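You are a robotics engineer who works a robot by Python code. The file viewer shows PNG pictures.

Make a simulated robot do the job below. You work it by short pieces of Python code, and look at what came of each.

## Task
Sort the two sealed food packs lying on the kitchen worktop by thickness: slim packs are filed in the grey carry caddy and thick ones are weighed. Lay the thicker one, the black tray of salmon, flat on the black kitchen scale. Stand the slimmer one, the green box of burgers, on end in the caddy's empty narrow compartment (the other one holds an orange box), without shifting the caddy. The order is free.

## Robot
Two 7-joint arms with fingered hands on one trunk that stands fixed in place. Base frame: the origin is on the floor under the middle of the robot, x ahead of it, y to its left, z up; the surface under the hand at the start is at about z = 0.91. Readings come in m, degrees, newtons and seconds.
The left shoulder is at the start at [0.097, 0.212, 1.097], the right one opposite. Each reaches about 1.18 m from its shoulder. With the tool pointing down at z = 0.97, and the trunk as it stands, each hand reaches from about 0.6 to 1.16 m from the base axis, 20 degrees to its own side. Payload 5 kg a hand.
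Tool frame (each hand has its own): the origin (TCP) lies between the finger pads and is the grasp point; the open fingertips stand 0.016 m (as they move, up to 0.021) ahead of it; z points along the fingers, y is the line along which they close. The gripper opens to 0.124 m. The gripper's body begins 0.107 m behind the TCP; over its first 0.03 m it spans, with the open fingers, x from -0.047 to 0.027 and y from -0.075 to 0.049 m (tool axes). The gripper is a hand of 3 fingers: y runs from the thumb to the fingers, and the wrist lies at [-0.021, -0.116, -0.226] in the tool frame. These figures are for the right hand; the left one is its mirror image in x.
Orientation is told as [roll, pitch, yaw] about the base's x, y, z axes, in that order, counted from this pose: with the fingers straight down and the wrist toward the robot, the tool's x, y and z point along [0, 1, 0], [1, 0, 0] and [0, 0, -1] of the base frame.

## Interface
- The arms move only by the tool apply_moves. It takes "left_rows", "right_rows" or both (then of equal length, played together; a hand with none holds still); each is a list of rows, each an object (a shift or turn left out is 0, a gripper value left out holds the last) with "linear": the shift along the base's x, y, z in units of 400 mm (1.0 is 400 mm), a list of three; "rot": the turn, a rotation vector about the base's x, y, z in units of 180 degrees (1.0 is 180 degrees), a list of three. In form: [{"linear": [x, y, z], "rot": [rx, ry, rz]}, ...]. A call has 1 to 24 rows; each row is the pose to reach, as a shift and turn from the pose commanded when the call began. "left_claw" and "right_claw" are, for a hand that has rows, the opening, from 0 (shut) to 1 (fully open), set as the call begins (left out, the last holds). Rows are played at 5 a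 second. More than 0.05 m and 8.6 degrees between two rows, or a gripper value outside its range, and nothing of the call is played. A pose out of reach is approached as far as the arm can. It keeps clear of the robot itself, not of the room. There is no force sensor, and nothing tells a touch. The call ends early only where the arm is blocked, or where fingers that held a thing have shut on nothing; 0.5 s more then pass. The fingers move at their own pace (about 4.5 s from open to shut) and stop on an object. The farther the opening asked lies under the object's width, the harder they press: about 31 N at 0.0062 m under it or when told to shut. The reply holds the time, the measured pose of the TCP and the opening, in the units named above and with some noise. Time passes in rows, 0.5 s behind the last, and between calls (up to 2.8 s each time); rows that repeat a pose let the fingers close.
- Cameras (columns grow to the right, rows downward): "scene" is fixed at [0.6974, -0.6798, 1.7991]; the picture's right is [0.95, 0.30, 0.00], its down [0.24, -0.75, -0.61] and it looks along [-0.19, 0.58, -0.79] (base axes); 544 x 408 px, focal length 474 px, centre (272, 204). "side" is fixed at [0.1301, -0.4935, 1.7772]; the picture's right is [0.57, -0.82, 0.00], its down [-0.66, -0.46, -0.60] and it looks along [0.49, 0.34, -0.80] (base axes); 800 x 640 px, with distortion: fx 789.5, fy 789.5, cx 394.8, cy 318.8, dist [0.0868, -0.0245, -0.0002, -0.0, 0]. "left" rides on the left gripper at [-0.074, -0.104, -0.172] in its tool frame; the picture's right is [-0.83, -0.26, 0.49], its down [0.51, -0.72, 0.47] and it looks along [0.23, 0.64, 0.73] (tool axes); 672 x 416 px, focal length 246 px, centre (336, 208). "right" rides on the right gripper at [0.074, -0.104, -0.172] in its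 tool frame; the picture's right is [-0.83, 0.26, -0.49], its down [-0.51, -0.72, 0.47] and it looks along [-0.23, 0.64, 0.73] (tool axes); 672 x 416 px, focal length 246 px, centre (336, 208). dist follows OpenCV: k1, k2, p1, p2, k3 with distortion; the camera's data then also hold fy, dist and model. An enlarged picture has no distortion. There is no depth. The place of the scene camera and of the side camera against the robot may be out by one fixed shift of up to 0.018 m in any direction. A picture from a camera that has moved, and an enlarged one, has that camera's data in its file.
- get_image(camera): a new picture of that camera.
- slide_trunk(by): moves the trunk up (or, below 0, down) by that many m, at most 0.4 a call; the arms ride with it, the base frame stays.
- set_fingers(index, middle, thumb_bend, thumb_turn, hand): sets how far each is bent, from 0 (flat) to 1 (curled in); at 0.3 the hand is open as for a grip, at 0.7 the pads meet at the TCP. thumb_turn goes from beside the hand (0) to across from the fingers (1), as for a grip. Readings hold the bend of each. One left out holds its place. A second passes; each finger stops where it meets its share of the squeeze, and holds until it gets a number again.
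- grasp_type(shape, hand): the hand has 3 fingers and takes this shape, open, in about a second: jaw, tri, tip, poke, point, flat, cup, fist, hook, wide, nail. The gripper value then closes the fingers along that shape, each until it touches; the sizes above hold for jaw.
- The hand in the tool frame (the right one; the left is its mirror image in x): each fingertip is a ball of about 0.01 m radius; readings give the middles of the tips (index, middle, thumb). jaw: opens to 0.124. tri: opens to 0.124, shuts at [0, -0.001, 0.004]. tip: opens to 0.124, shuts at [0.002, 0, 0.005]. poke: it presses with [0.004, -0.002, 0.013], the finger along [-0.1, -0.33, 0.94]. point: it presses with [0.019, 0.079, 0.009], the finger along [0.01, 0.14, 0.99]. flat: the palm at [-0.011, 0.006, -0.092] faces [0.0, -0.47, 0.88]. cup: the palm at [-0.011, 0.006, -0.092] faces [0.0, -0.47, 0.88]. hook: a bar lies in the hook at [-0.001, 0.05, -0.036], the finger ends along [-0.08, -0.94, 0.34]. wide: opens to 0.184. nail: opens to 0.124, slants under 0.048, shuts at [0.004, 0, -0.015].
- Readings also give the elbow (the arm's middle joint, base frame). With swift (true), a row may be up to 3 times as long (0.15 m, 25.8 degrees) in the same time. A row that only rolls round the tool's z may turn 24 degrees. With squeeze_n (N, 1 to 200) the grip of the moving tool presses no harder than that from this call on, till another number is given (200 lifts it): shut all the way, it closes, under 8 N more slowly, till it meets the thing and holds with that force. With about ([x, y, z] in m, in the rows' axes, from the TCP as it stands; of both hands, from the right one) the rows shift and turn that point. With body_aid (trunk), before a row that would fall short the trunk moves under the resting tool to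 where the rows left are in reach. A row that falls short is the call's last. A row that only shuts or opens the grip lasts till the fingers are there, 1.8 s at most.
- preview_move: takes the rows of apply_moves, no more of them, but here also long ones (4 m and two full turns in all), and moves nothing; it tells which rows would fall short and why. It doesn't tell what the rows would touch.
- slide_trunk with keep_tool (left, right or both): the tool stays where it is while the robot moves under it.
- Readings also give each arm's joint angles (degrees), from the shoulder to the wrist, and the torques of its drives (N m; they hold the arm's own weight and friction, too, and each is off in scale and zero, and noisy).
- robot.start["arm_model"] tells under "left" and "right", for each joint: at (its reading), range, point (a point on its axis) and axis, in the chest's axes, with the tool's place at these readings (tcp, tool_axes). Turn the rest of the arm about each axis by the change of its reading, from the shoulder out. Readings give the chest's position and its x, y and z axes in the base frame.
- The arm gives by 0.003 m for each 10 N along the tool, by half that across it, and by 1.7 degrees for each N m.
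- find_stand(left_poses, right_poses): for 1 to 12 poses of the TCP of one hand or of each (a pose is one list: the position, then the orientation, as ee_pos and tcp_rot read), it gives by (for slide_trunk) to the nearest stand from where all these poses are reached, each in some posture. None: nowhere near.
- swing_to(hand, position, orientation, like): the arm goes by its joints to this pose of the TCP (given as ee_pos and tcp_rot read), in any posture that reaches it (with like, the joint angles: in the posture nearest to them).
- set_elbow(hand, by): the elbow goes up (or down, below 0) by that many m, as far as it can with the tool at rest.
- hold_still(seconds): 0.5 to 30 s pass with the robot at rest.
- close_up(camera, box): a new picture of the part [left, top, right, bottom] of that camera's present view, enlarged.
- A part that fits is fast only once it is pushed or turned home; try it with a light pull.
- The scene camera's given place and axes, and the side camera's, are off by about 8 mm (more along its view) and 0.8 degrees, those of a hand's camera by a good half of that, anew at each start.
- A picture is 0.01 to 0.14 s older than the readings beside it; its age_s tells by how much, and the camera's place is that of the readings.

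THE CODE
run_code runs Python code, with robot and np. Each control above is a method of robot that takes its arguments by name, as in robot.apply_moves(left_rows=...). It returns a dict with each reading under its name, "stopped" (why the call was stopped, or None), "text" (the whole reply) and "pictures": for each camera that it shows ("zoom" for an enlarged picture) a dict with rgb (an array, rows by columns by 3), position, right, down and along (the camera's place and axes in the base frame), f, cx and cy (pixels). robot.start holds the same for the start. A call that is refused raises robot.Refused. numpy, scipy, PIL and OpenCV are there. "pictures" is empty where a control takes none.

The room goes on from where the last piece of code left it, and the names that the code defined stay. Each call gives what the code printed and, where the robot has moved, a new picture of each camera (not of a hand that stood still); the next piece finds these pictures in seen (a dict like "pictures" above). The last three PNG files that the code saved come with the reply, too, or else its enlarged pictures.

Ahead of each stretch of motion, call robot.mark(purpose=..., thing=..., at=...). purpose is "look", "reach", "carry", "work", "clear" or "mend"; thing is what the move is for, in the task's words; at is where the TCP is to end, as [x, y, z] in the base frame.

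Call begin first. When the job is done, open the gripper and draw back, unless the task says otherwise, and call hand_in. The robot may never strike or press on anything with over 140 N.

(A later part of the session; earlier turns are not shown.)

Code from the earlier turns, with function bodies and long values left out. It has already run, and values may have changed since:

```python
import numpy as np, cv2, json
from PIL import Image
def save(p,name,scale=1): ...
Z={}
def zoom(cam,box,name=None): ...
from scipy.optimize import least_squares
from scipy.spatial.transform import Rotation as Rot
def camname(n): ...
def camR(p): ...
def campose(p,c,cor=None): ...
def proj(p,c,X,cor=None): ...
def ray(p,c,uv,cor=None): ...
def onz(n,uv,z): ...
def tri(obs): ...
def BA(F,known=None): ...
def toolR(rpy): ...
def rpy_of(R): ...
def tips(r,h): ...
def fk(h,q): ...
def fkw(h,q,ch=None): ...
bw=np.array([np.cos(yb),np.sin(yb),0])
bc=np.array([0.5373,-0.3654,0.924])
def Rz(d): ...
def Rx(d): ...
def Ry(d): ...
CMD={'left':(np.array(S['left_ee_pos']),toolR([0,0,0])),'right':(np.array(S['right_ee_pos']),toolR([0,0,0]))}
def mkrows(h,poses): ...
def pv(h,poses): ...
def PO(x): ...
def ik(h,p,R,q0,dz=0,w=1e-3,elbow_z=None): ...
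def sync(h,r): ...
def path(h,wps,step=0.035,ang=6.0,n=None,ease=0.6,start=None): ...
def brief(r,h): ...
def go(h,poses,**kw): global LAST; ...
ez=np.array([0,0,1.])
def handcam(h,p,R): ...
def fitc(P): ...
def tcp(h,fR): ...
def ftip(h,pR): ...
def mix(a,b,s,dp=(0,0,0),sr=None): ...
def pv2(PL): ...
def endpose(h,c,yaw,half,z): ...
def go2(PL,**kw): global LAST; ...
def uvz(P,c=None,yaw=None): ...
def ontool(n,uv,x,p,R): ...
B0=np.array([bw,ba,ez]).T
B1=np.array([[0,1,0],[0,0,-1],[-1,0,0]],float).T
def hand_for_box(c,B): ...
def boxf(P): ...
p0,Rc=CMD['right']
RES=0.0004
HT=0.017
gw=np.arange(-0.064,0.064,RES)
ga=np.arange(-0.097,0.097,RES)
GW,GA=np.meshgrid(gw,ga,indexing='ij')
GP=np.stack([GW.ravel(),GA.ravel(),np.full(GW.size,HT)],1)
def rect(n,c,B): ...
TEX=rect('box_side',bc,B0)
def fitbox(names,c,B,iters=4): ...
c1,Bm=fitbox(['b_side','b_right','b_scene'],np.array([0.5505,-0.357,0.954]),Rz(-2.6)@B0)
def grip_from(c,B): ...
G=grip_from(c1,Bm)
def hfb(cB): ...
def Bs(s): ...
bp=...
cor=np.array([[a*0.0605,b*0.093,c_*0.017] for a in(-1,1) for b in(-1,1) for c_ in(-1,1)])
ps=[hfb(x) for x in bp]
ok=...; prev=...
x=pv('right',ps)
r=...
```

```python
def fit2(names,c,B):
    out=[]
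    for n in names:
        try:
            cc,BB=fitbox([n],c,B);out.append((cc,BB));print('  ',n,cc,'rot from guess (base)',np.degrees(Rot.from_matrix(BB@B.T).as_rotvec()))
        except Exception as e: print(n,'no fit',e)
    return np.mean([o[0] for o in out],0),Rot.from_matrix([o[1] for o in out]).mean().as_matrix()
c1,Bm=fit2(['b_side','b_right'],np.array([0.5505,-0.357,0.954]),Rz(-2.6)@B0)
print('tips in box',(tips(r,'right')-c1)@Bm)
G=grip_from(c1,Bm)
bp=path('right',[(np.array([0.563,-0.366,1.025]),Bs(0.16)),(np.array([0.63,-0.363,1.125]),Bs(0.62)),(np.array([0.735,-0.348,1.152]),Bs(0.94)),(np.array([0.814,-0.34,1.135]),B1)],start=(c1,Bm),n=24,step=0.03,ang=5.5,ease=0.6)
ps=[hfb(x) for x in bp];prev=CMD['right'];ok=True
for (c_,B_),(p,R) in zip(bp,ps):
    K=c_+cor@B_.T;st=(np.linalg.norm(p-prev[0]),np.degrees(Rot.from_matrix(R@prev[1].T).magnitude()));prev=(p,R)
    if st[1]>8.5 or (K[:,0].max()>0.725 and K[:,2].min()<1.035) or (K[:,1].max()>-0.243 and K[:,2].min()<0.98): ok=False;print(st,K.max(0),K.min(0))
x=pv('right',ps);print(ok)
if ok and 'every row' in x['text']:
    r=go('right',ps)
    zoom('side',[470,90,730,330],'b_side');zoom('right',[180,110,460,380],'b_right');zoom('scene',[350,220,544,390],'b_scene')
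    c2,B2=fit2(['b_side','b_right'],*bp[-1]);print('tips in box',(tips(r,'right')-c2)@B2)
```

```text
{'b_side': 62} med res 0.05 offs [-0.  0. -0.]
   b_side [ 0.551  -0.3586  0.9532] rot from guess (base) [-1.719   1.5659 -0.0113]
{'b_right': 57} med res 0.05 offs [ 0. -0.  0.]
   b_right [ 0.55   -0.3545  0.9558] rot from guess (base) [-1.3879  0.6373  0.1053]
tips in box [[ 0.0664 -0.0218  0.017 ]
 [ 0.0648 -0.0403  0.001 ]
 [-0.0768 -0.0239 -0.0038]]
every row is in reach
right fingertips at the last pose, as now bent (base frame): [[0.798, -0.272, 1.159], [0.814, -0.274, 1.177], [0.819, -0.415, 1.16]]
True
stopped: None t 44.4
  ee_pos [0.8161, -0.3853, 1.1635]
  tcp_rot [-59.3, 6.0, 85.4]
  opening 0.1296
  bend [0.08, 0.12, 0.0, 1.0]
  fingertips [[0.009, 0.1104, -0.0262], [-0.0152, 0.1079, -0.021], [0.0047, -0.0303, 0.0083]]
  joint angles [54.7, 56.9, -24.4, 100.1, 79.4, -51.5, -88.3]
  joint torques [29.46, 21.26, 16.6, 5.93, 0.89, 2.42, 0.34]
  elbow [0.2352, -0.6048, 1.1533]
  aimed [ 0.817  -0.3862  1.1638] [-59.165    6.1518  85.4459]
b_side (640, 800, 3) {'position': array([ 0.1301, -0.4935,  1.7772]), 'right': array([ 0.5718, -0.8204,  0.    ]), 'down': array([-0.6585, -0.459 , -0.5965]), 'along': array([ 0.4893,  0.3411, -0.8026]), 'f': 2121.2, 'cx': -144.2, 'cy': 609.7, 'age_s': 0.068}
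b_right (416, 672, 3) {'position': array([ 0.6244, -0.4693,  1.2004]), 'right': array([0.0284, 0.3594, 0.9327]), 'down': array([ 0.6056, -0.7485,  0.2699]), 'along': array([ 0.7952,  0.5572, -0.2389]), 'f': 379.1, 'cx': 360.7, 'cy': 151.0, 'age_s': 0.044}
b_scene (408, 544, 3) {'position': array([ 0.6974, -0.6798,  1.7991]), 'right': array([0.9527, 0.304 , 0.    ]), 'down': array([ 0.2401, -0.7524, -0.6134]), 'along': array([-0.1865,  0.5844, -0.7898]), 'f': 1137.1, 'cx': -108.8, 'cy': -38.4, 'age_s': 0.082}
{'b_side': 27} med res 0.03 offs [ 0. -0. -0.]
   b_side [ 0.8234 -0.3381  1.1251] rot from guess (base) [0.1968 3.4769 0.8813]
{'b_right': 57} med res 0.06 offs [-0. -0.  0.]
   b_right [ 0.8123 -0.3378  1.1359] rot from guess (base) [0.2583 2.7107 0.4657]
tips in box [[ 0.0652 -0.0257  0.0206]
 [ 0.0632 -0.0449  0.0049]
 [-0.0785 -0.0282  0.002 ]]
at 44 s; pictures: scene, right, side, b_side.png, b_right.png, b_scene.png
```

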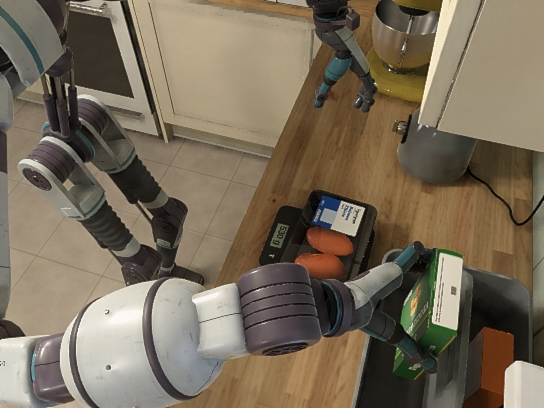

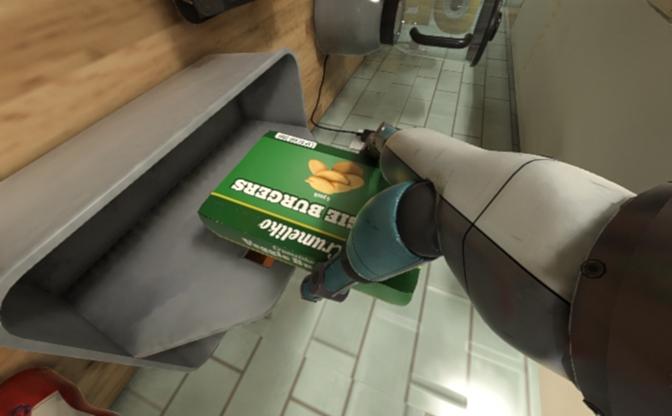

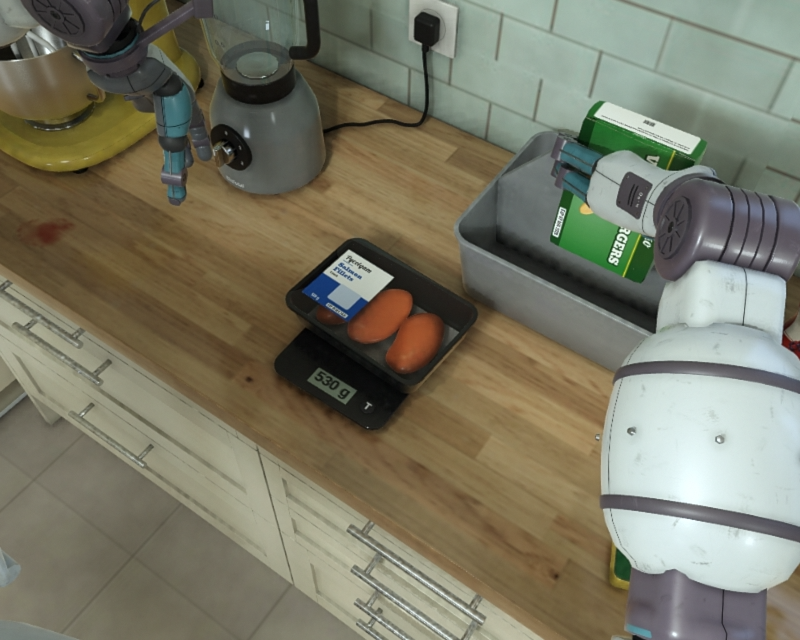

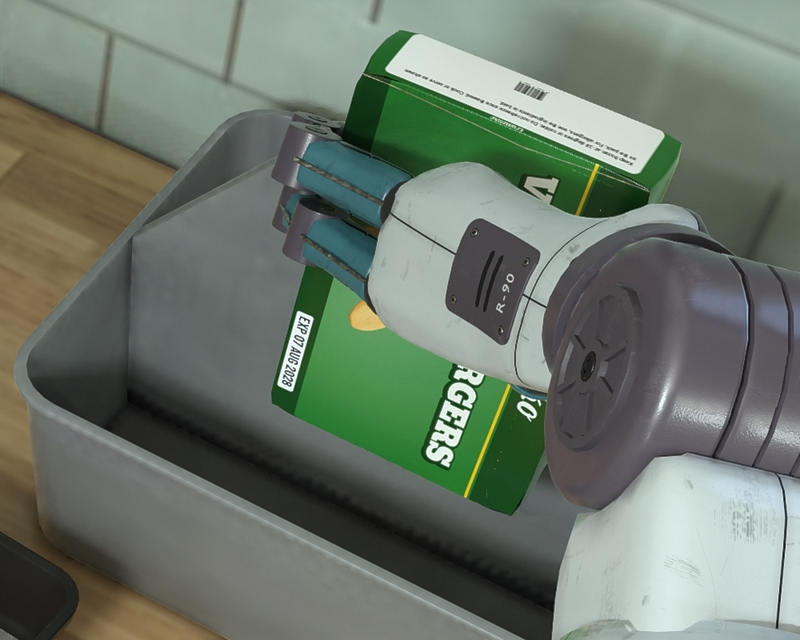

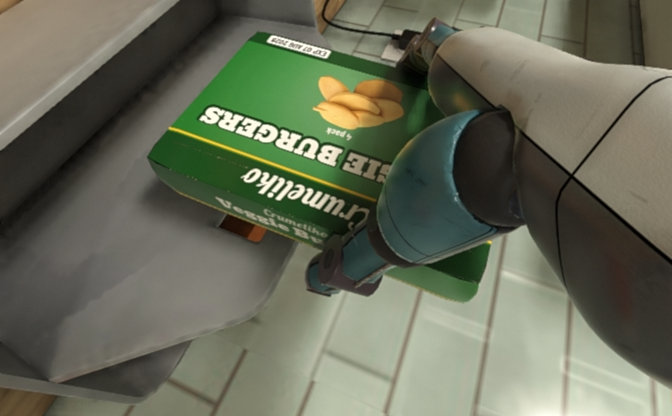

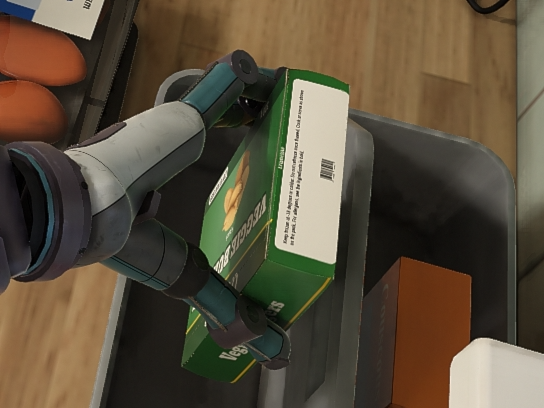

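```python
c2r,B2r=fitbox(['b_right'],*bp[-1])
c2=c2r+[0.001,-0.001,-0.001]
G=grip_from(c2,B2)
bp2=path('right',[(np.array([0.821,-0.339,1.075]),B1),(np.array([0.823,-0.339,1.018]),B1)],start=(c2,B2),step=0.022,ease=0.6)+[(np.array([0.823,-0.339,z]),B1) for z in (1.011,1.007,1.004)]
ps=[hfb(x) for x in bp2]
robot.mark(purpose='carry',thing='green box of burgers',at=[float(a) for a in ps[-1][0]])
r=go('right',ps)
zoom('side',[460,150,735,370],'b_side');zoom('right',[180,110,460,380],'b_right');zoom('scene',[340,255,544,408],'b_scene')
c3,B3=fit2(['b_right'],*bp2[-1]);print('tips in box',(tips(r,'right')-c3)@B3);print((c3+cor@B3.T))
```

```text
{'b_right': 57} med res 0.06 offs [-0. -0.  0.]
stopped: None t 46.8
  ee_pos [0.8223, -0.384, 1.0345]
  tcp_rot [-62.1, 6.0, 84.6]
  opening 0.1295
  bend [0.08, 0.12, 0.0, 1.0]
  fingertips [[0.009, 0.1104, -0.0262], [-0.015, 0.1092, -0.0214], [0.0041, -0.0304, 0.0076]]
  joint angles [44.0, 53.8, -25.1, 96.3, 78.0, -39.0, -97.6]
  joint torques [24.02, 23.74, 14.02, 6.06, 0.54, 1.04, 0.42]
  elbow [0.2059, -0.5916, 1.1005]
  aimed [ 0.8246 -0.3863  1.0333] [-62.2846   6.1057  84.4391]
b_side (640, 800, 3) {'position': array([ 0.1301, -0.4935,  1.7772]), 'right': array([ 0.5718, -0.8204,  0.    ]), 'down': array([-0.6585, -0.459 , -0.5965]), 'along': array([ 0.4893,  0.3411, -0.8026]), 'f': 2305.8, 'cx': -184.3, 'cy': 490.6, 'age_s': 0.081}
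b_right (416, 672, 3) {'position': array([ 0.628 , -0.4659,  1.0607]), 'right': array([-0.0142,  0.3646,  0.9311]), 'down': array([ 0.5851, -0.7521,  0.3034]), 'along': array([ 0.8109,  0.5491, -0.2026]), 'f': 379.1, 'cx': 360.7, 'cy': 151.0, 'age_s': 0.024}
b_scene (408, 544, 3) {'position': array([ 0.6974, -0.6798,  1.7991]), 'right': array([0.9527, 0.304 , 0.    ]), 'down': array([ 0.2401, -0.7524, -0.6134]), 'along': array([-0.1865,  0.5844, -0.7898]), 'f': 1263.5, 'cx': -181.3, 'cy': -136.0, 'age_s': 0.095}
b_right no fit need at least one array to concatenate
numpy/_core/fromnumeric.py:3860: RuntimeWarning: Mean of empty slice.
  return _methods._mean(a, axis=axis, dtype=dtype,
numpy/_core/_methods.py:144: RuntimeWarning: invalid value encountered in scalar divide
  ret = ret.dtype.type(ret / rcount)
Traceback (most recent call last):
  File "code42", line 10, in <module>
    c3,B3=fit2(['b_right'],*bp2[-1]);print('tips in box',(tips(r,'right')-c3)@B3);print((c3+cor@B3.T))
          ~~~~^^^^^^^^^^^^^^^^^^^^^^
  File "code41", line 8, in fit2
    return np.mean([o[0] for o in out],0),Rot.from_matrix([o[1] for o in out]).mean().as_matrix()
                                          ~~~~~~~~~~~~~~~^^^^^^^^^^^^^^^^^^^^^
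ValueError: Expected `matrix` to have shape (3, 3) or (N, 3, 3), got (0,)
at 47 s; pictures: scene, right, side, b_side.png, b_right.png, b_scene.png
```

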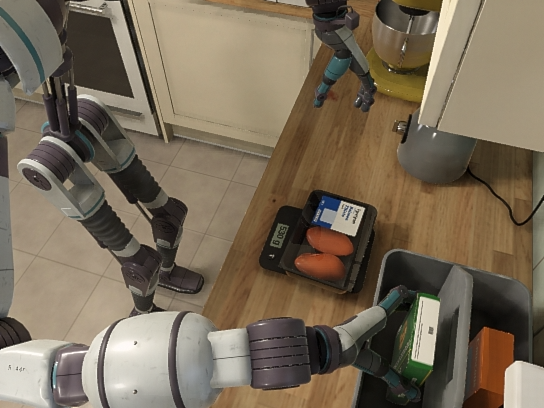

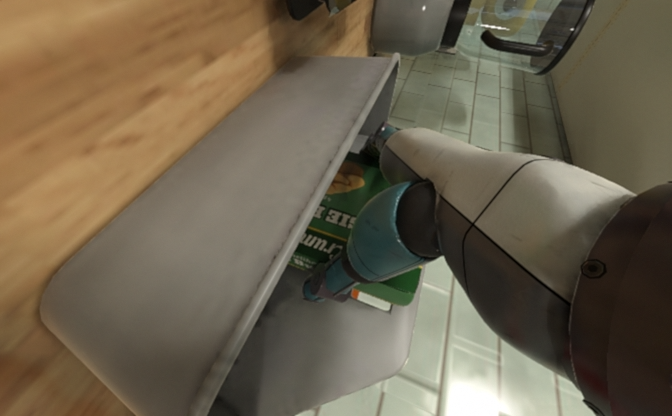

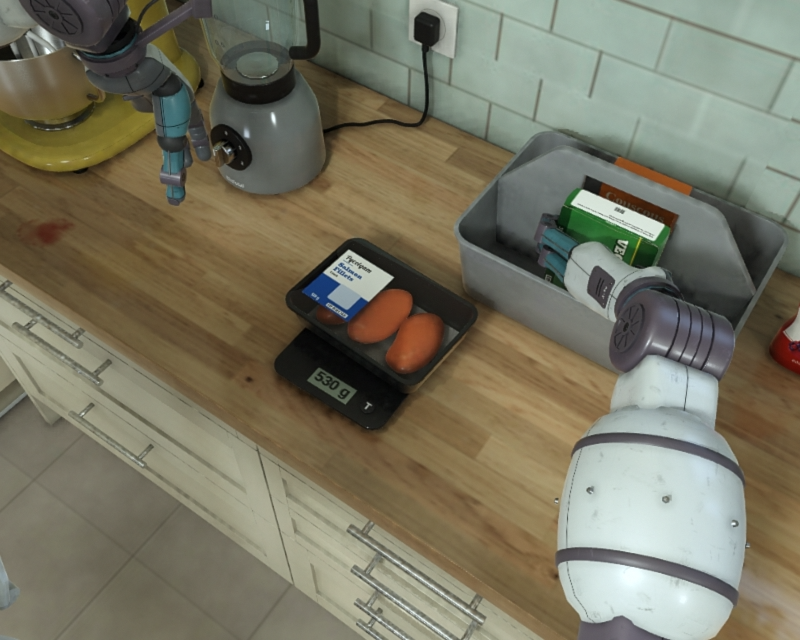

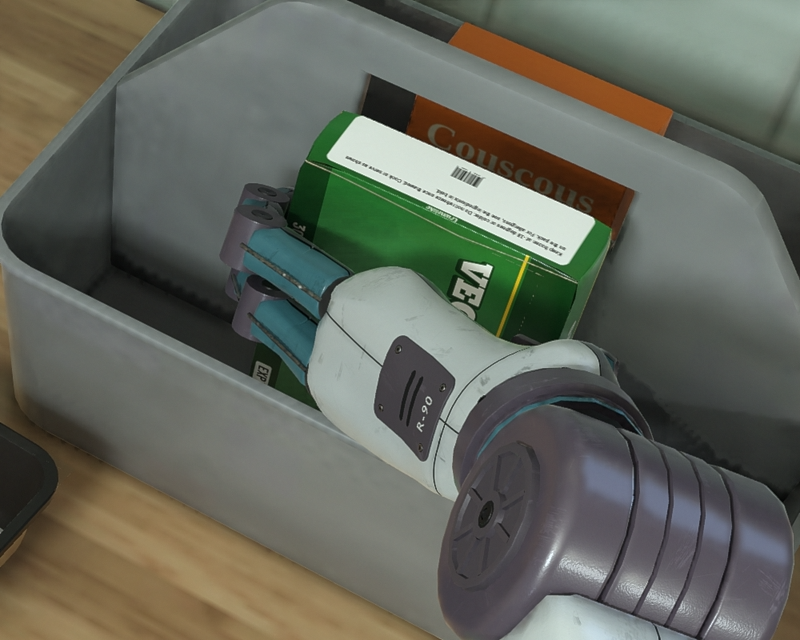

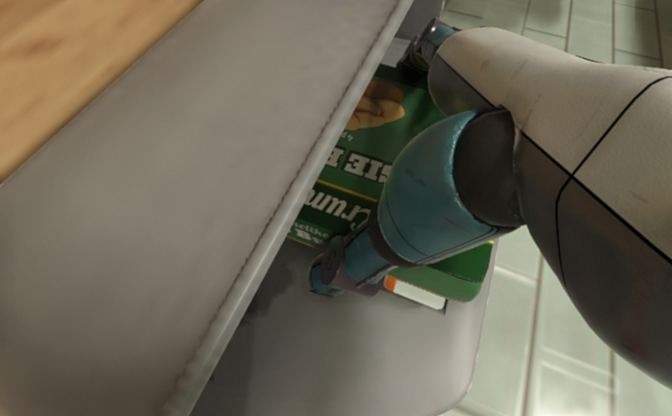

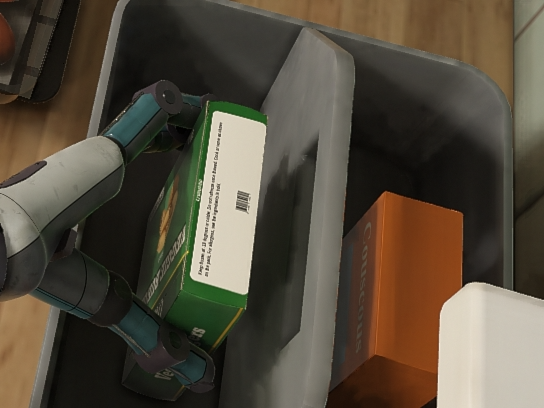

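```python
print('barcode',tri({'b_side':(466,177),'b_scene':(242,201)}))
Z['p_side']=dict(Z['b_side'],f=2121.2,cx=-144.2,cy=609.7);Z['p_scene']=dict(Z['b_scene'],f=1137.1,cx=-108.8,cy=-38.4)
print('barcode before',tri({'p_side':(531,91),'p_scene':(327,169)}))
print('orange',tri({'b_side':(464,22),'b_scene':(462,212)}))
pR=np.array(r['right_ee_pos']);RR=toolR(r['right_tcp_rot'])
pP=np.array([0.8161,-0.3853,1.1635]);RP=toolR([-59.3,6.0,85.4])
c3=pR+RR@RP.T@(c2r-pP);B3=RR@RP.T@B2r
print(c3,np.degrees(Rot.from_matrix(B3@B1.T).as_rotvec()));K=c3+cor@B3.T;print(K)
for n in ('b_side','b_scene','b_right'):
    im=np.ascontiguousarray((255*(np.asarray(Z[n]['rgb'])/255.)**0.65).astype(np.uint8));im=cv2.resize(im,None,fx=1.6,fy=1.6,interpolation=cv2.INTER_CUBIC)
    uv=proj(Z[n],camname(n),K)*1.6
    for i in range(8):
        for j in range(i):
            if bin(i^j).count('1')==1: cv2.line(im,tuple(int(a) for a in uv[i]),tuple(int(a) for a in uv[j]),(255,0,255),1)
    Image.fromarray(im).save('o_'+n+'.png')
```

```text
barcode [ 0.8284 -0.3402  1.1009]
barcode before [ 0.8242 -0.3415  1.2308]
orange [ 0.9598 -0.2874  1.0606]
[ 0.8203 -0.3366  1.0065] [ 0.0163 -0.0635 -0.041 ]
[[ 0.8371 -0.3971  1.0995]
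 [ 0.8031 -0.3971  1.0995]
 [ 0.8374 -0.3971  0.9135]
 [ 0.8034 -0.3971  0.9135]
 [ 0.8372 -0.2761  1.0995]
 [ 0.8032 -0.2761  1.0995]
 [ 0.8374 -0.2761  0.9135]
 [ 0.8034 -0.2761  0.9135]]
at 47 s; pictures: o_b_side.png, o_b_scene.png, o_b_right.png
```

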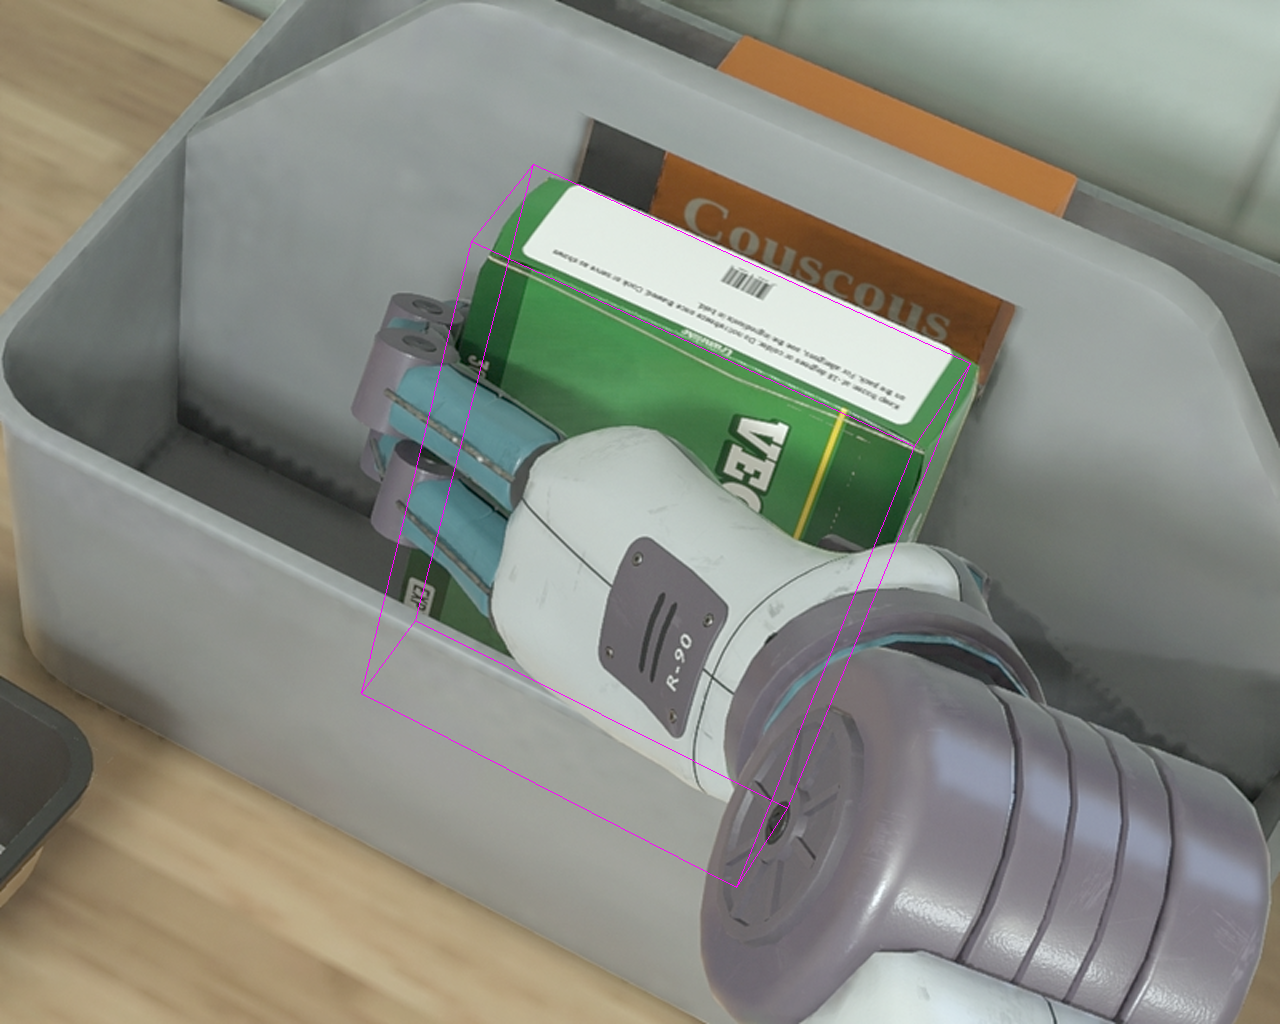

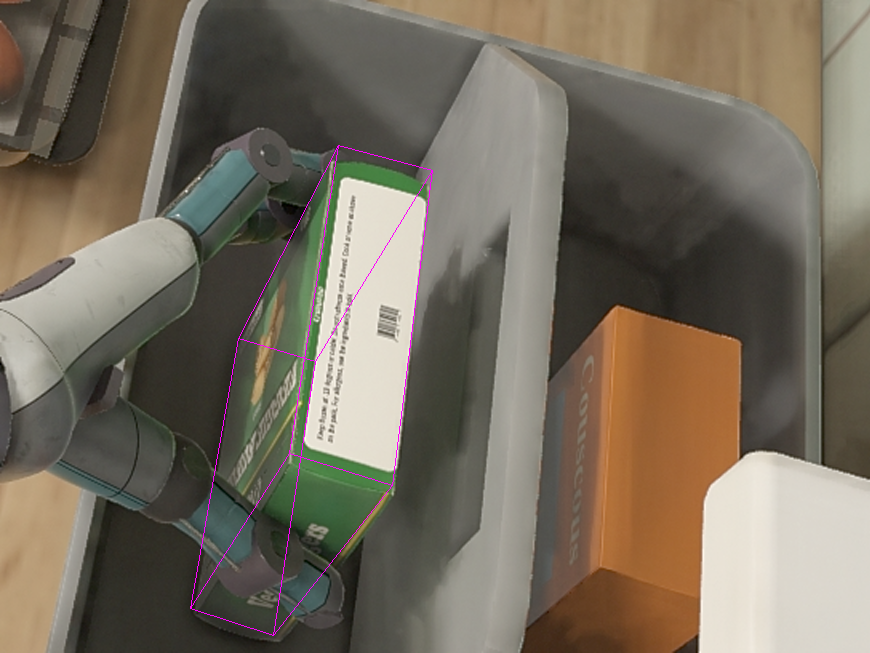

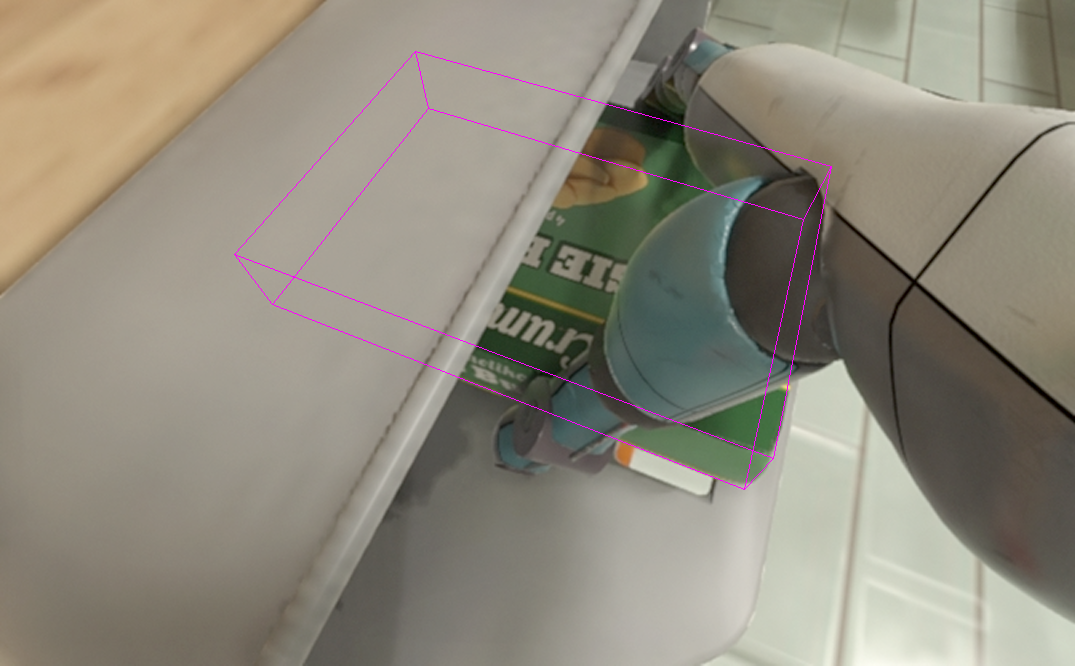

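```python
p0,Rc=CMD['right']
r=go('right',[(p0-0.003*ez,Rc)])
```

```text
stopped: None t 47.3
  ee_pos [0.8237, -0.383, 1.0344]
  tcp_rot [-62.1, 5.8, 84.5]
  opening 0.1295
  bend [0.08, 0.12, 0.0, 1.0]
  fingertips [[0.0083, 0.1105, -0.0263], [-0.015, 0.1092, -0.0214], [0.0015, -0.0304, 0.0081]]
  joint angles [43.9, 53.8, -25.0, 96.1, 78.2, -39.0, -97.7]
  joint torques [21.58, 23.23, 11.77, 4.52, 0.4, 0.23, 0.45]
  elbow [0.2059, -0.5916, 1.1005]
  aimed [ 0.8246 -0.3863  1.0303] [-62.2846   6.1057  84.4391]
at 47 s; pictures: scene, side
```

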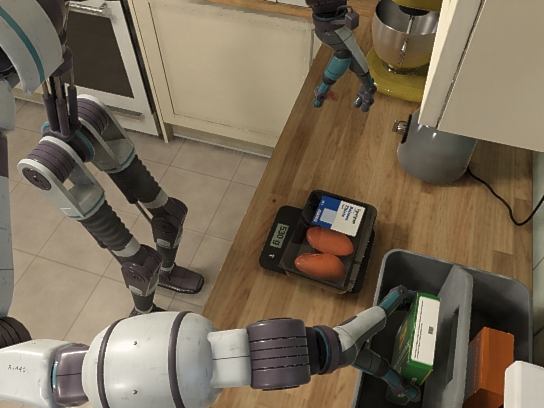

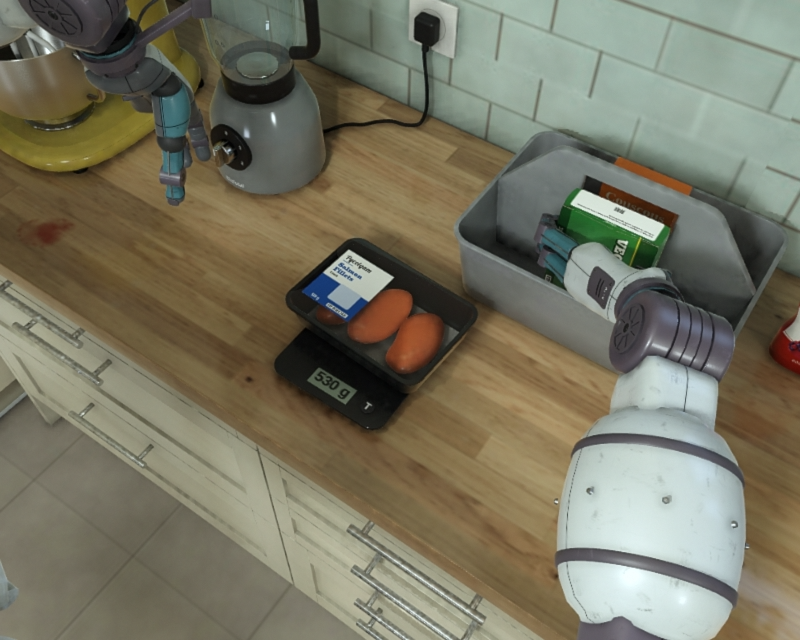

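```python
robot.mark(purpose='clear',thing='green box of burgers',at=[0.66,-0.40,1.17])
r=robot.set_fingers(index=0.04,middle=0.05,thumb_bend=0.28,thumb_turn=1.0,hand='right');brief(r,'right')
print(tips(r,'right'))
zoom('side',[460,150,735,370],'b_side');zoom('scene',[340,255,544,408],'b_scene')
```

```text
stopped: None t 48.7
  ee_pos [0.8239, -0.3834, 1.0311]
  tcp_rot [-62.1, 6.1, 84.6]
  opening 0.1468
  bend [0.08, 0.12, 0.32, 0.98]
  fingertips [[0.0146, 0.108, -0.0178], [-0.0168, 0.109, -0.008], [0.0029, -0.0524, 0.0067]]
  joint angles [43.8, 53.7, -25.1, 96.2, 77.9, -38.8, -97.9]
  joint torques [26.55, 24.01, 14.89, 6.79, 0.43, 1.38, 0.34]
  elbow [0.2035, -0.5884, 1.0994]
[[ 0.8115 -0.2748  1.0151]
 [ 0.8351 -0.2736  1.038 ]
 [ 0.8235 -0.4363  1.031 ]]
b_side (640, 800, 3) {'position': array([ 0.1301, -0.4935,  1.7772]), 'right': array([ 0.5718, -0.8204,  0.    ]), 'down': array([-0.6585, -0.459 , -0.5965]), 'along': array([ 0.4893,  0.3411, -0.8026]), 'f': 2305.8, 'cx': -184.3, 'cy': 490.6, 'age_s': 0.045}
b_scene (408, 544, 3) {'position': array([ 0.6974, -0.6798,  1.7991]), 'right': array([0.9527, 0.304 , 0.    ]), 'down': array([ 0.2401, -0.7524, -0.6134]), 'along': array([-0.1865,  0.5844, -0.7898]), 'f': 1263.5, 'cx': -181.3, 'cy': -136.0, 'age_s': 0.059}
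at 49 s; pictures: scene, right, side, b_side.png, b_scene.png
```

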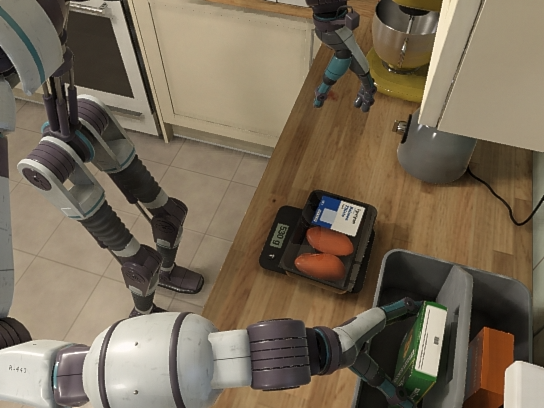

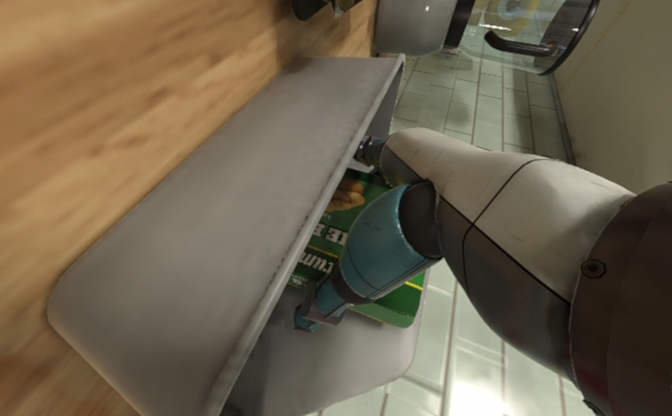

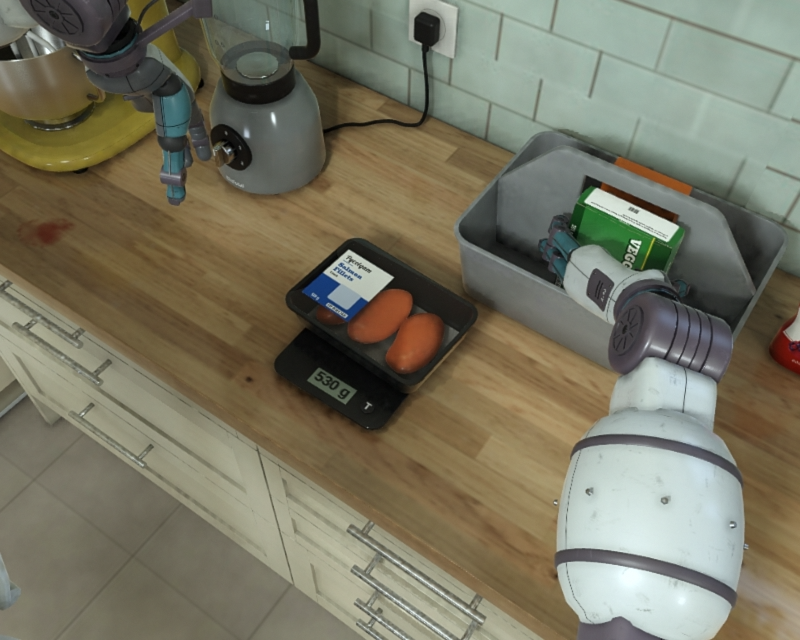

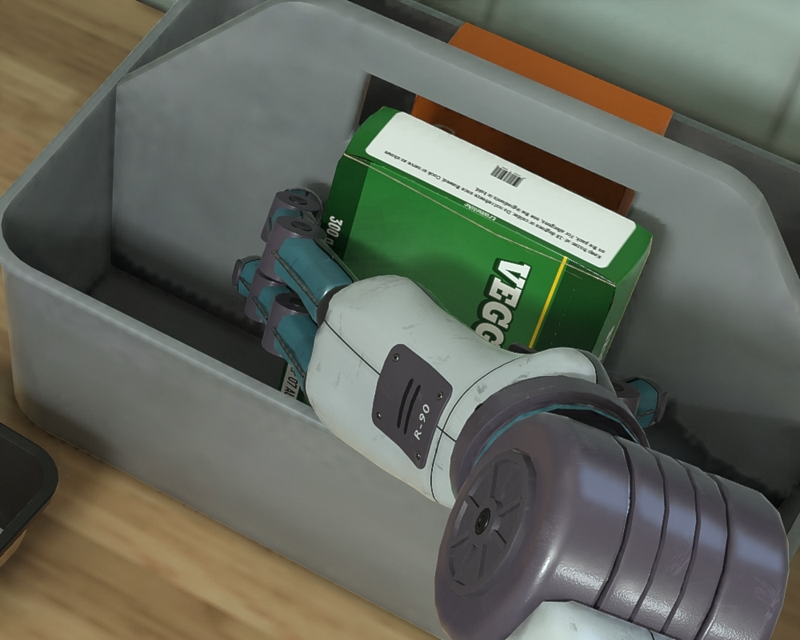

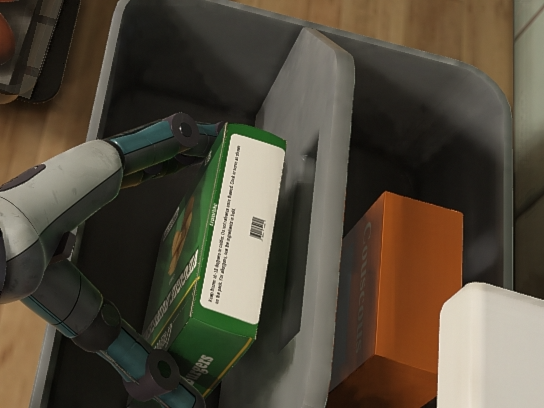

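```python
print('barcode',tri({'b_side':(506,176),'b_scene':(257,228)}))
for uv in [(345,153),(388,106),(652,234),(616,286)]: print(onz('b_side',uv,1.1005))
for uv in [(226,123),(288,142),(256,338),(192,319)]: print(onz('b_scene',uv,1.1005))
def onx(n,uv,x):
    t,d=ray(Z[n],camname(n),uv);return t+d*(x-t[0])/d[0]
print([onx('b_side',uv,0.818) for uv in [(345,153),(280,388)]])
g=robot.get_image(camera='right');print(g['text'])
zoom('scene',[370,285,480,408],'b_scene');zoom('right',[250,110,470,360],'b_right')
for n in ('b_scene','b_right'):
    Image.fromarray(cv2.resize((255*(np.asarray(Z[n]['rgb'])/255.)**0.6).astype(np.uint8),None,fx=2,fy=2,interpolation=cv2.INTER_CUBIC)).save(n+'.png')
```

```text
barcode [ 0.8382 -0.3533  1.1009]
[ 0.813  -0.2937  1.1005]
[ 0.8478 -0.2958  1.1005]
[ 0.8429 -0.4135  1.1005]
[ 0.8088 -0.4129  1.1005]
[ 0.8138 -0.2952  1.1005]
[ 0.8492 -0.2961  1.1005]
[ 0.8444 -0.414   1.1005]
[ 0.8112 -0.4146  1.1005]
[array([ 0.818 , -0.2922,  1.0956]), array([ 0.818 , -0.2914,  0.9436])]
taken
b_scene (408, 544, 3) {'position': array([ 0.6974, -0.6798,  1.7991]), 'right': array([0.9527, 0.304 , 0.    ]), 'down': array([ 0.2401, -0.7524, -0.6134]), 'along': array([-0.1865,  0.5844, -0.7898]), 'f': 1571.6, 'cx': -235.5, 'cy': -268.7, 'age_s': 0.059}
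b_right (416, 672, 3) {'position': array([ 0.6292, -0.4681,  1.0571]), 'right': array([-0.0113,  0.3661,  0.9306]), 'down': array([ 0.583 , -0.7536,  0.3036]), 'along': array([ 0.8124,  0.5459, -0.2049]), 'f': 409.4, 'cx': 296.1, 'cy': 163.1, 'age_s': 0.021}
at 49 s; pictures: b_scene.png, b_right.png
```

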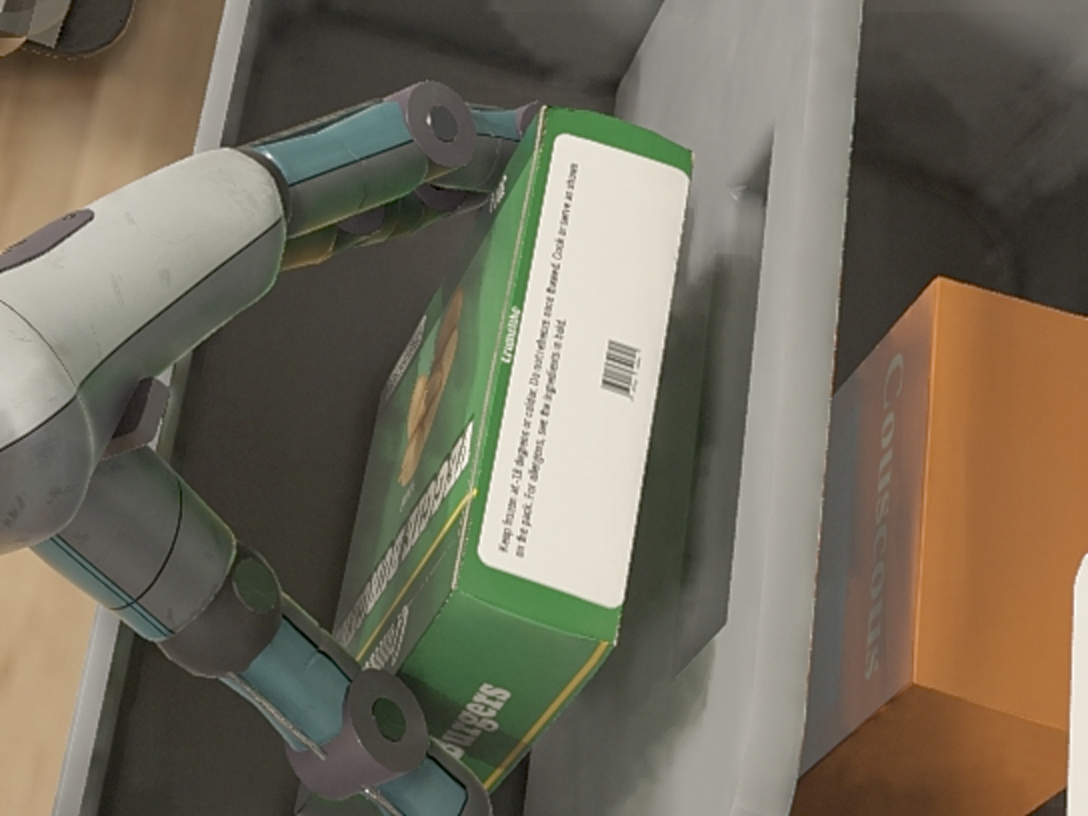

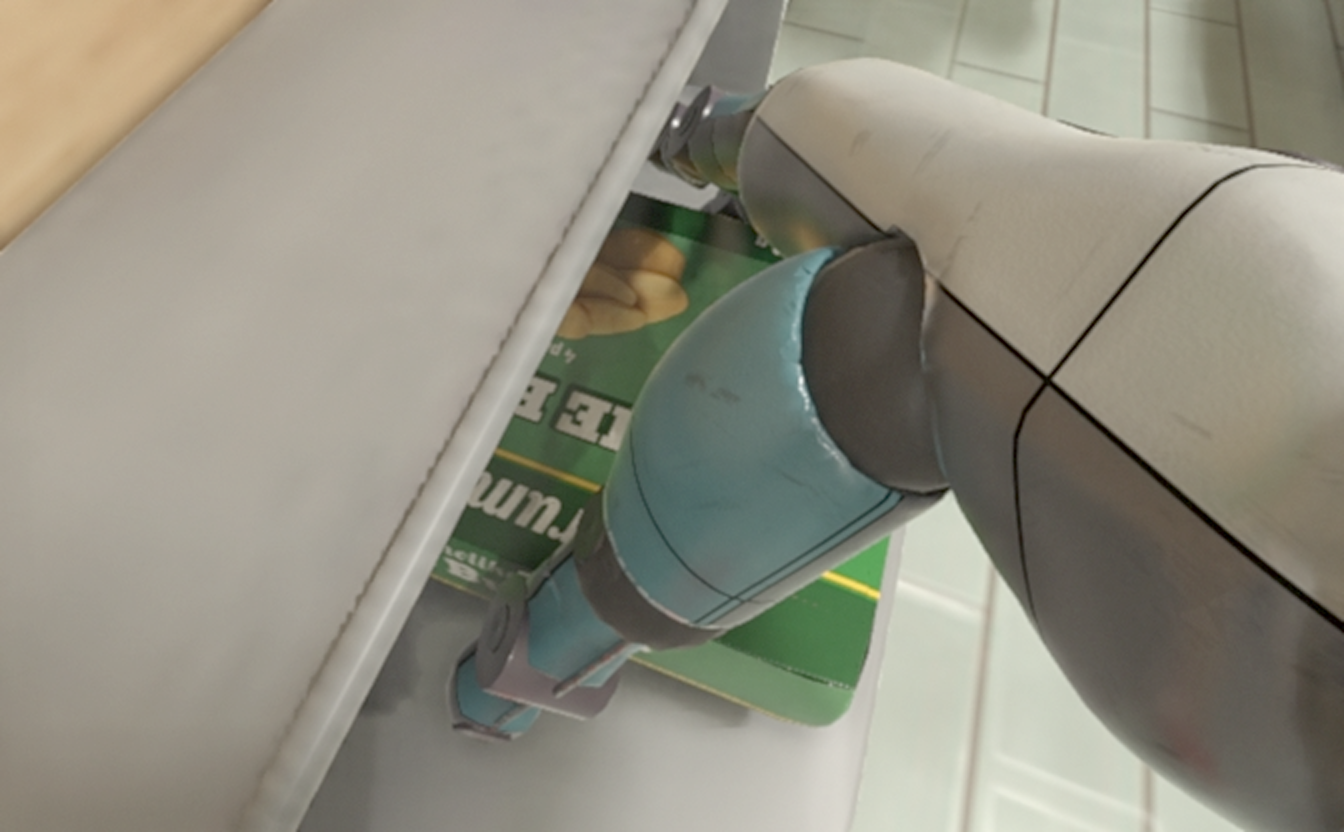

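```python
p0,Rc=CMD['right']
ps=path('right',[(p0+[-0.012,0.003,0.008],Rc),(p0+[-0.045,0.001,0.04],Rc),(p0+[-0.17,-0.02,0.14],Rc)],step=0.028,ease=0.8)
PL={'right':ps,'left':[CMD['left']]*len(ps)}
robot.mark(purpose='clear',thing='green box of burgers',at=[float(a) for a in ps[-1][0]])
r=go2(PL,left_claw=1.0)
zoom('side',[440,115,800,410],'e_side');zoom('scene',[330,240,544,408],'e_scene');zoom('side',[255,220,500,440],'t_side')
```

```text
right
stopped: None t 52.6
  ee_pos [0.6539, -0.4031, 1.1735]
  tcp_rot [-62.2, 6.2, 84.5]
  opening 0.1534
  bend [0.04, 0.05, 0.32, 0.99]
  fingertips [[0.0155, 0.1139, -0.0241], [-0.0149, 0.1224, -0.0153], [0.0027, -0.051, 0.0067]]
  joint angles [7.2, 83.3, 7.0, 122.6, 86.4, -28.9, -80.2]
  joint torques [14.58, 31.78, 15.45, 0.62, 0.36, 1.69, 0.39]
  elbow [0.0615, -0.6867, 1.2867]
  aimed [ 0.6546 -0.4063  1.1703] [-62.2846   6.1057  84.4391]
[[ 0.6363 -0.2879  1.1587]
 [ 0.6592 -0.2792  1.1805]
 [ 0.6536 -0.4546  1.1735]]
left
stopped: None t 52.6
  ee_pos [0.5595, 0.0726, 1.1195]
  tcp_rot [-8.4, 29.8, 44.7]
  opening 0.184
  bend [0.15, 0.16, 0.0, 1.0]
  fingertips [[-0.0092, 0.1005, -0.0186], [0.0159, 0.1023, -0.0178], [0.0001, -0.1029, -0.0201]]
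  joint angles [96.1, 45.8, -76.8, 122.7, 78.8, -97.1, 124.2]
  joint torques [34.12, 1.88, 19.33, -1.94, -0.39, -0.01, 0.06]
  elbow [0.3893, 0.5299, 1.3017]
  aimed [0.56 0.07 1.12] [-8. 30. 45.]
[[0.633  0.1363 1.0867]
 [0.6151 0.1534 1.0819]
 [0.5009 0.0189 1.1879]]
e_side (640, 800, 3) {'position': array([ 0.1301, -0.4935,  1.7772]), 'right': array([ 0.5718, -0.8204,  0.    ]), 'down': array([-0.6585, -0.459 , -0.5965]), 'along': array([ 0.4893,  0.3411, -0.8026]), 'f': 1720.7, 'cx': -73.2, 'cy': 441.3, 'age_s': 0.067}
e_scene (408, 544, 3) {'position': array([ 0.6974, -0.6798,  1.7991]), 'right': array([0.9527, 0.304 , 0.    ]), 'down': array([ 0.2401, -0.7524, -0.6134]), 'along': array([-0.1865,  0.5844, -0.7898]), 'f': 1150.7, 'cx': -116.6, 'cy': -87.4, 'age_s': 0.081}
t_side (640, 800, 3) {'position': array([ 0.1301, -0.4935,  1.7772]), 'right': array([ 0.5718, -0.8204,  0.    ]), 'down': array([-0.6585, -0.459 , -0.5965]), 'along': array([ 0.4893,  0.3411, -0.8026]), 'f': 2300.7, 'cx': 450.0, 'cy': 287.3, 'age_s': 0.067}
at 53 s; pictures: scene, right, left, side, e_side.png, e_scene.png, t_side.png
```

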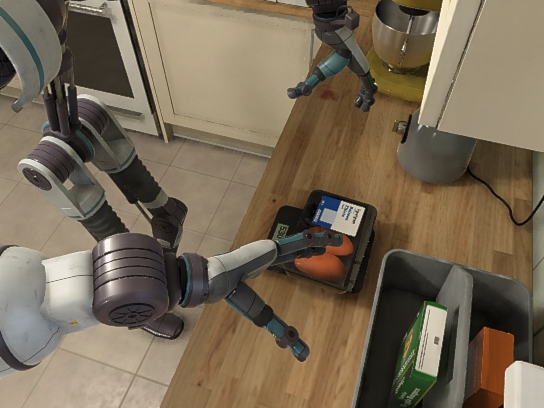

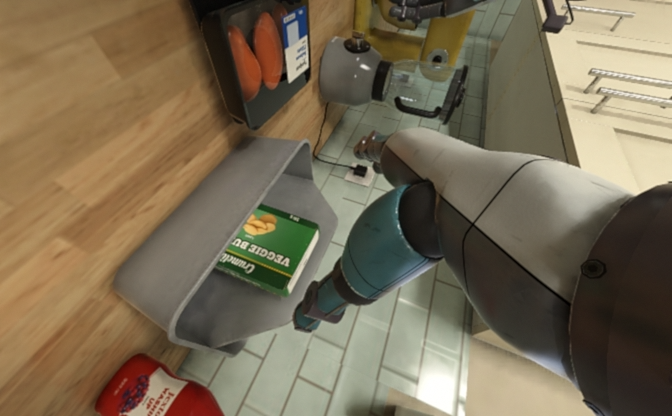

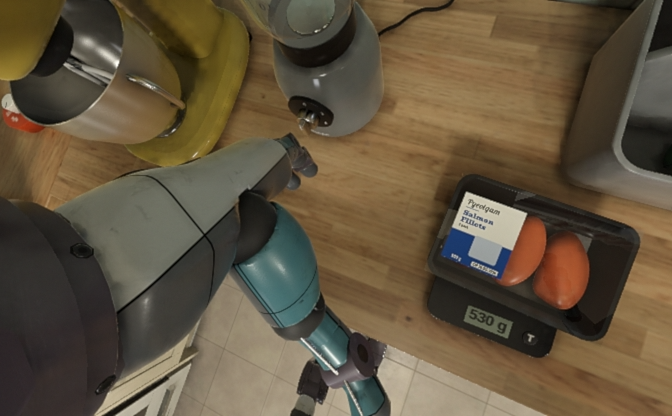

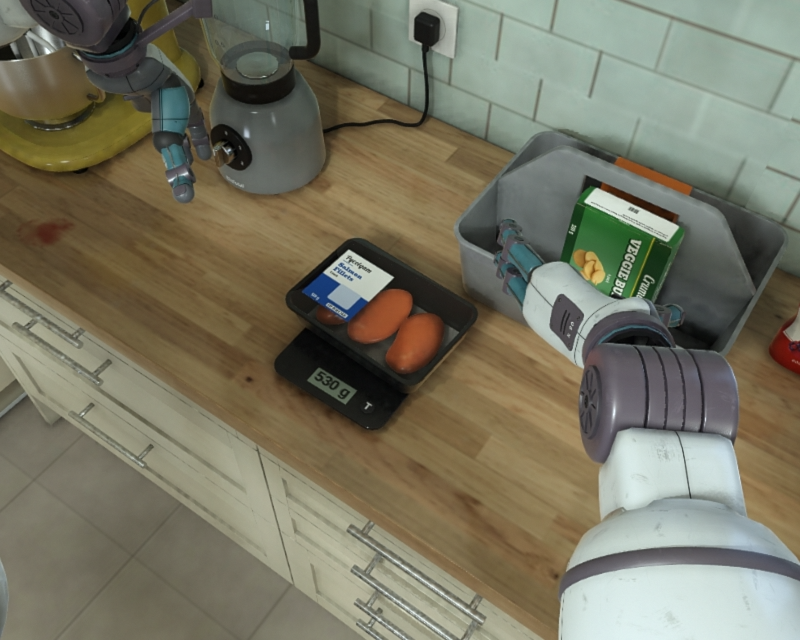

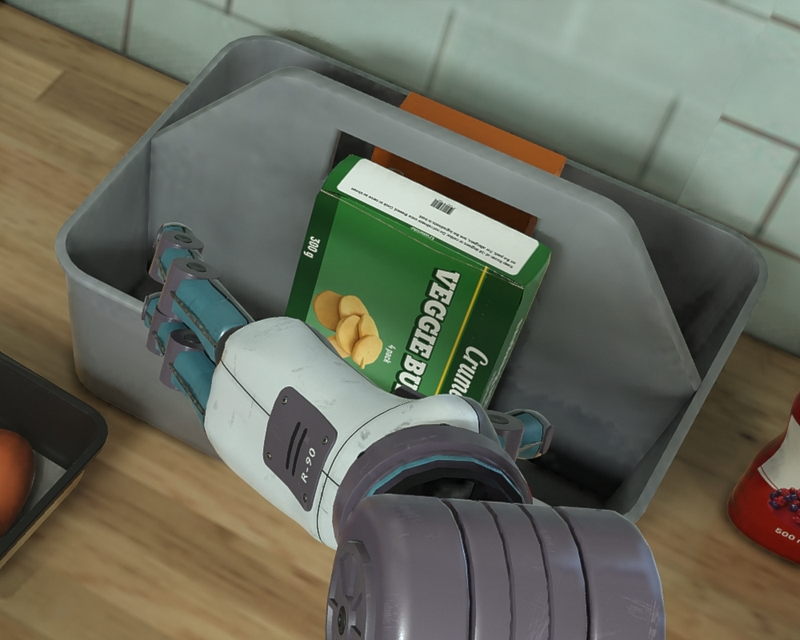

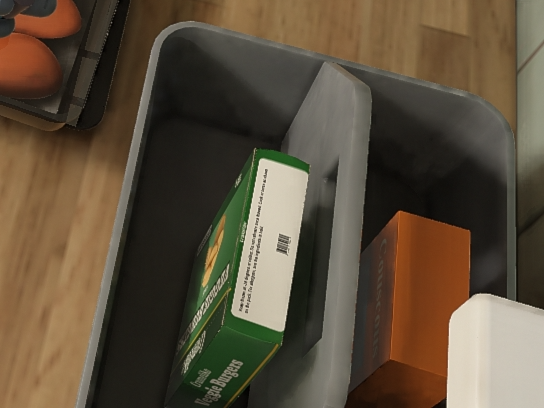

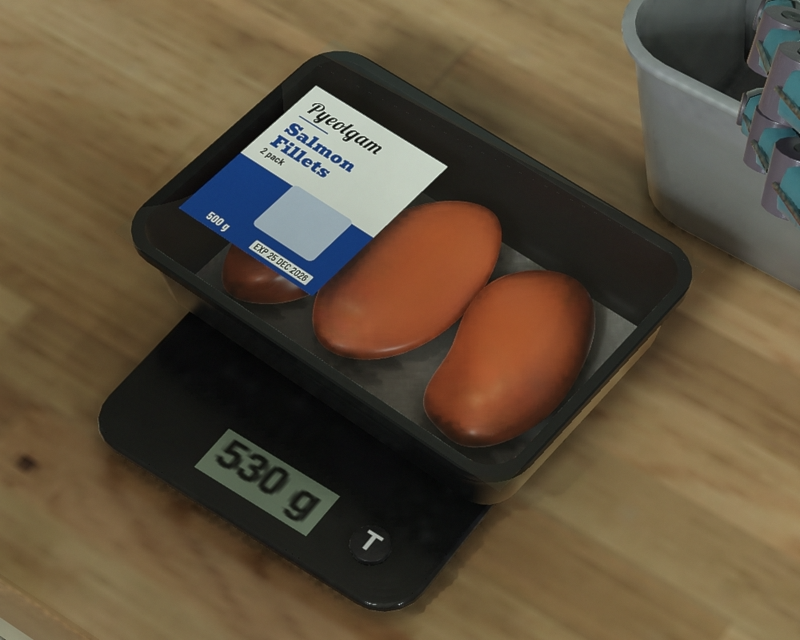

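Request:
hand_in()

```text
Handed in.
```

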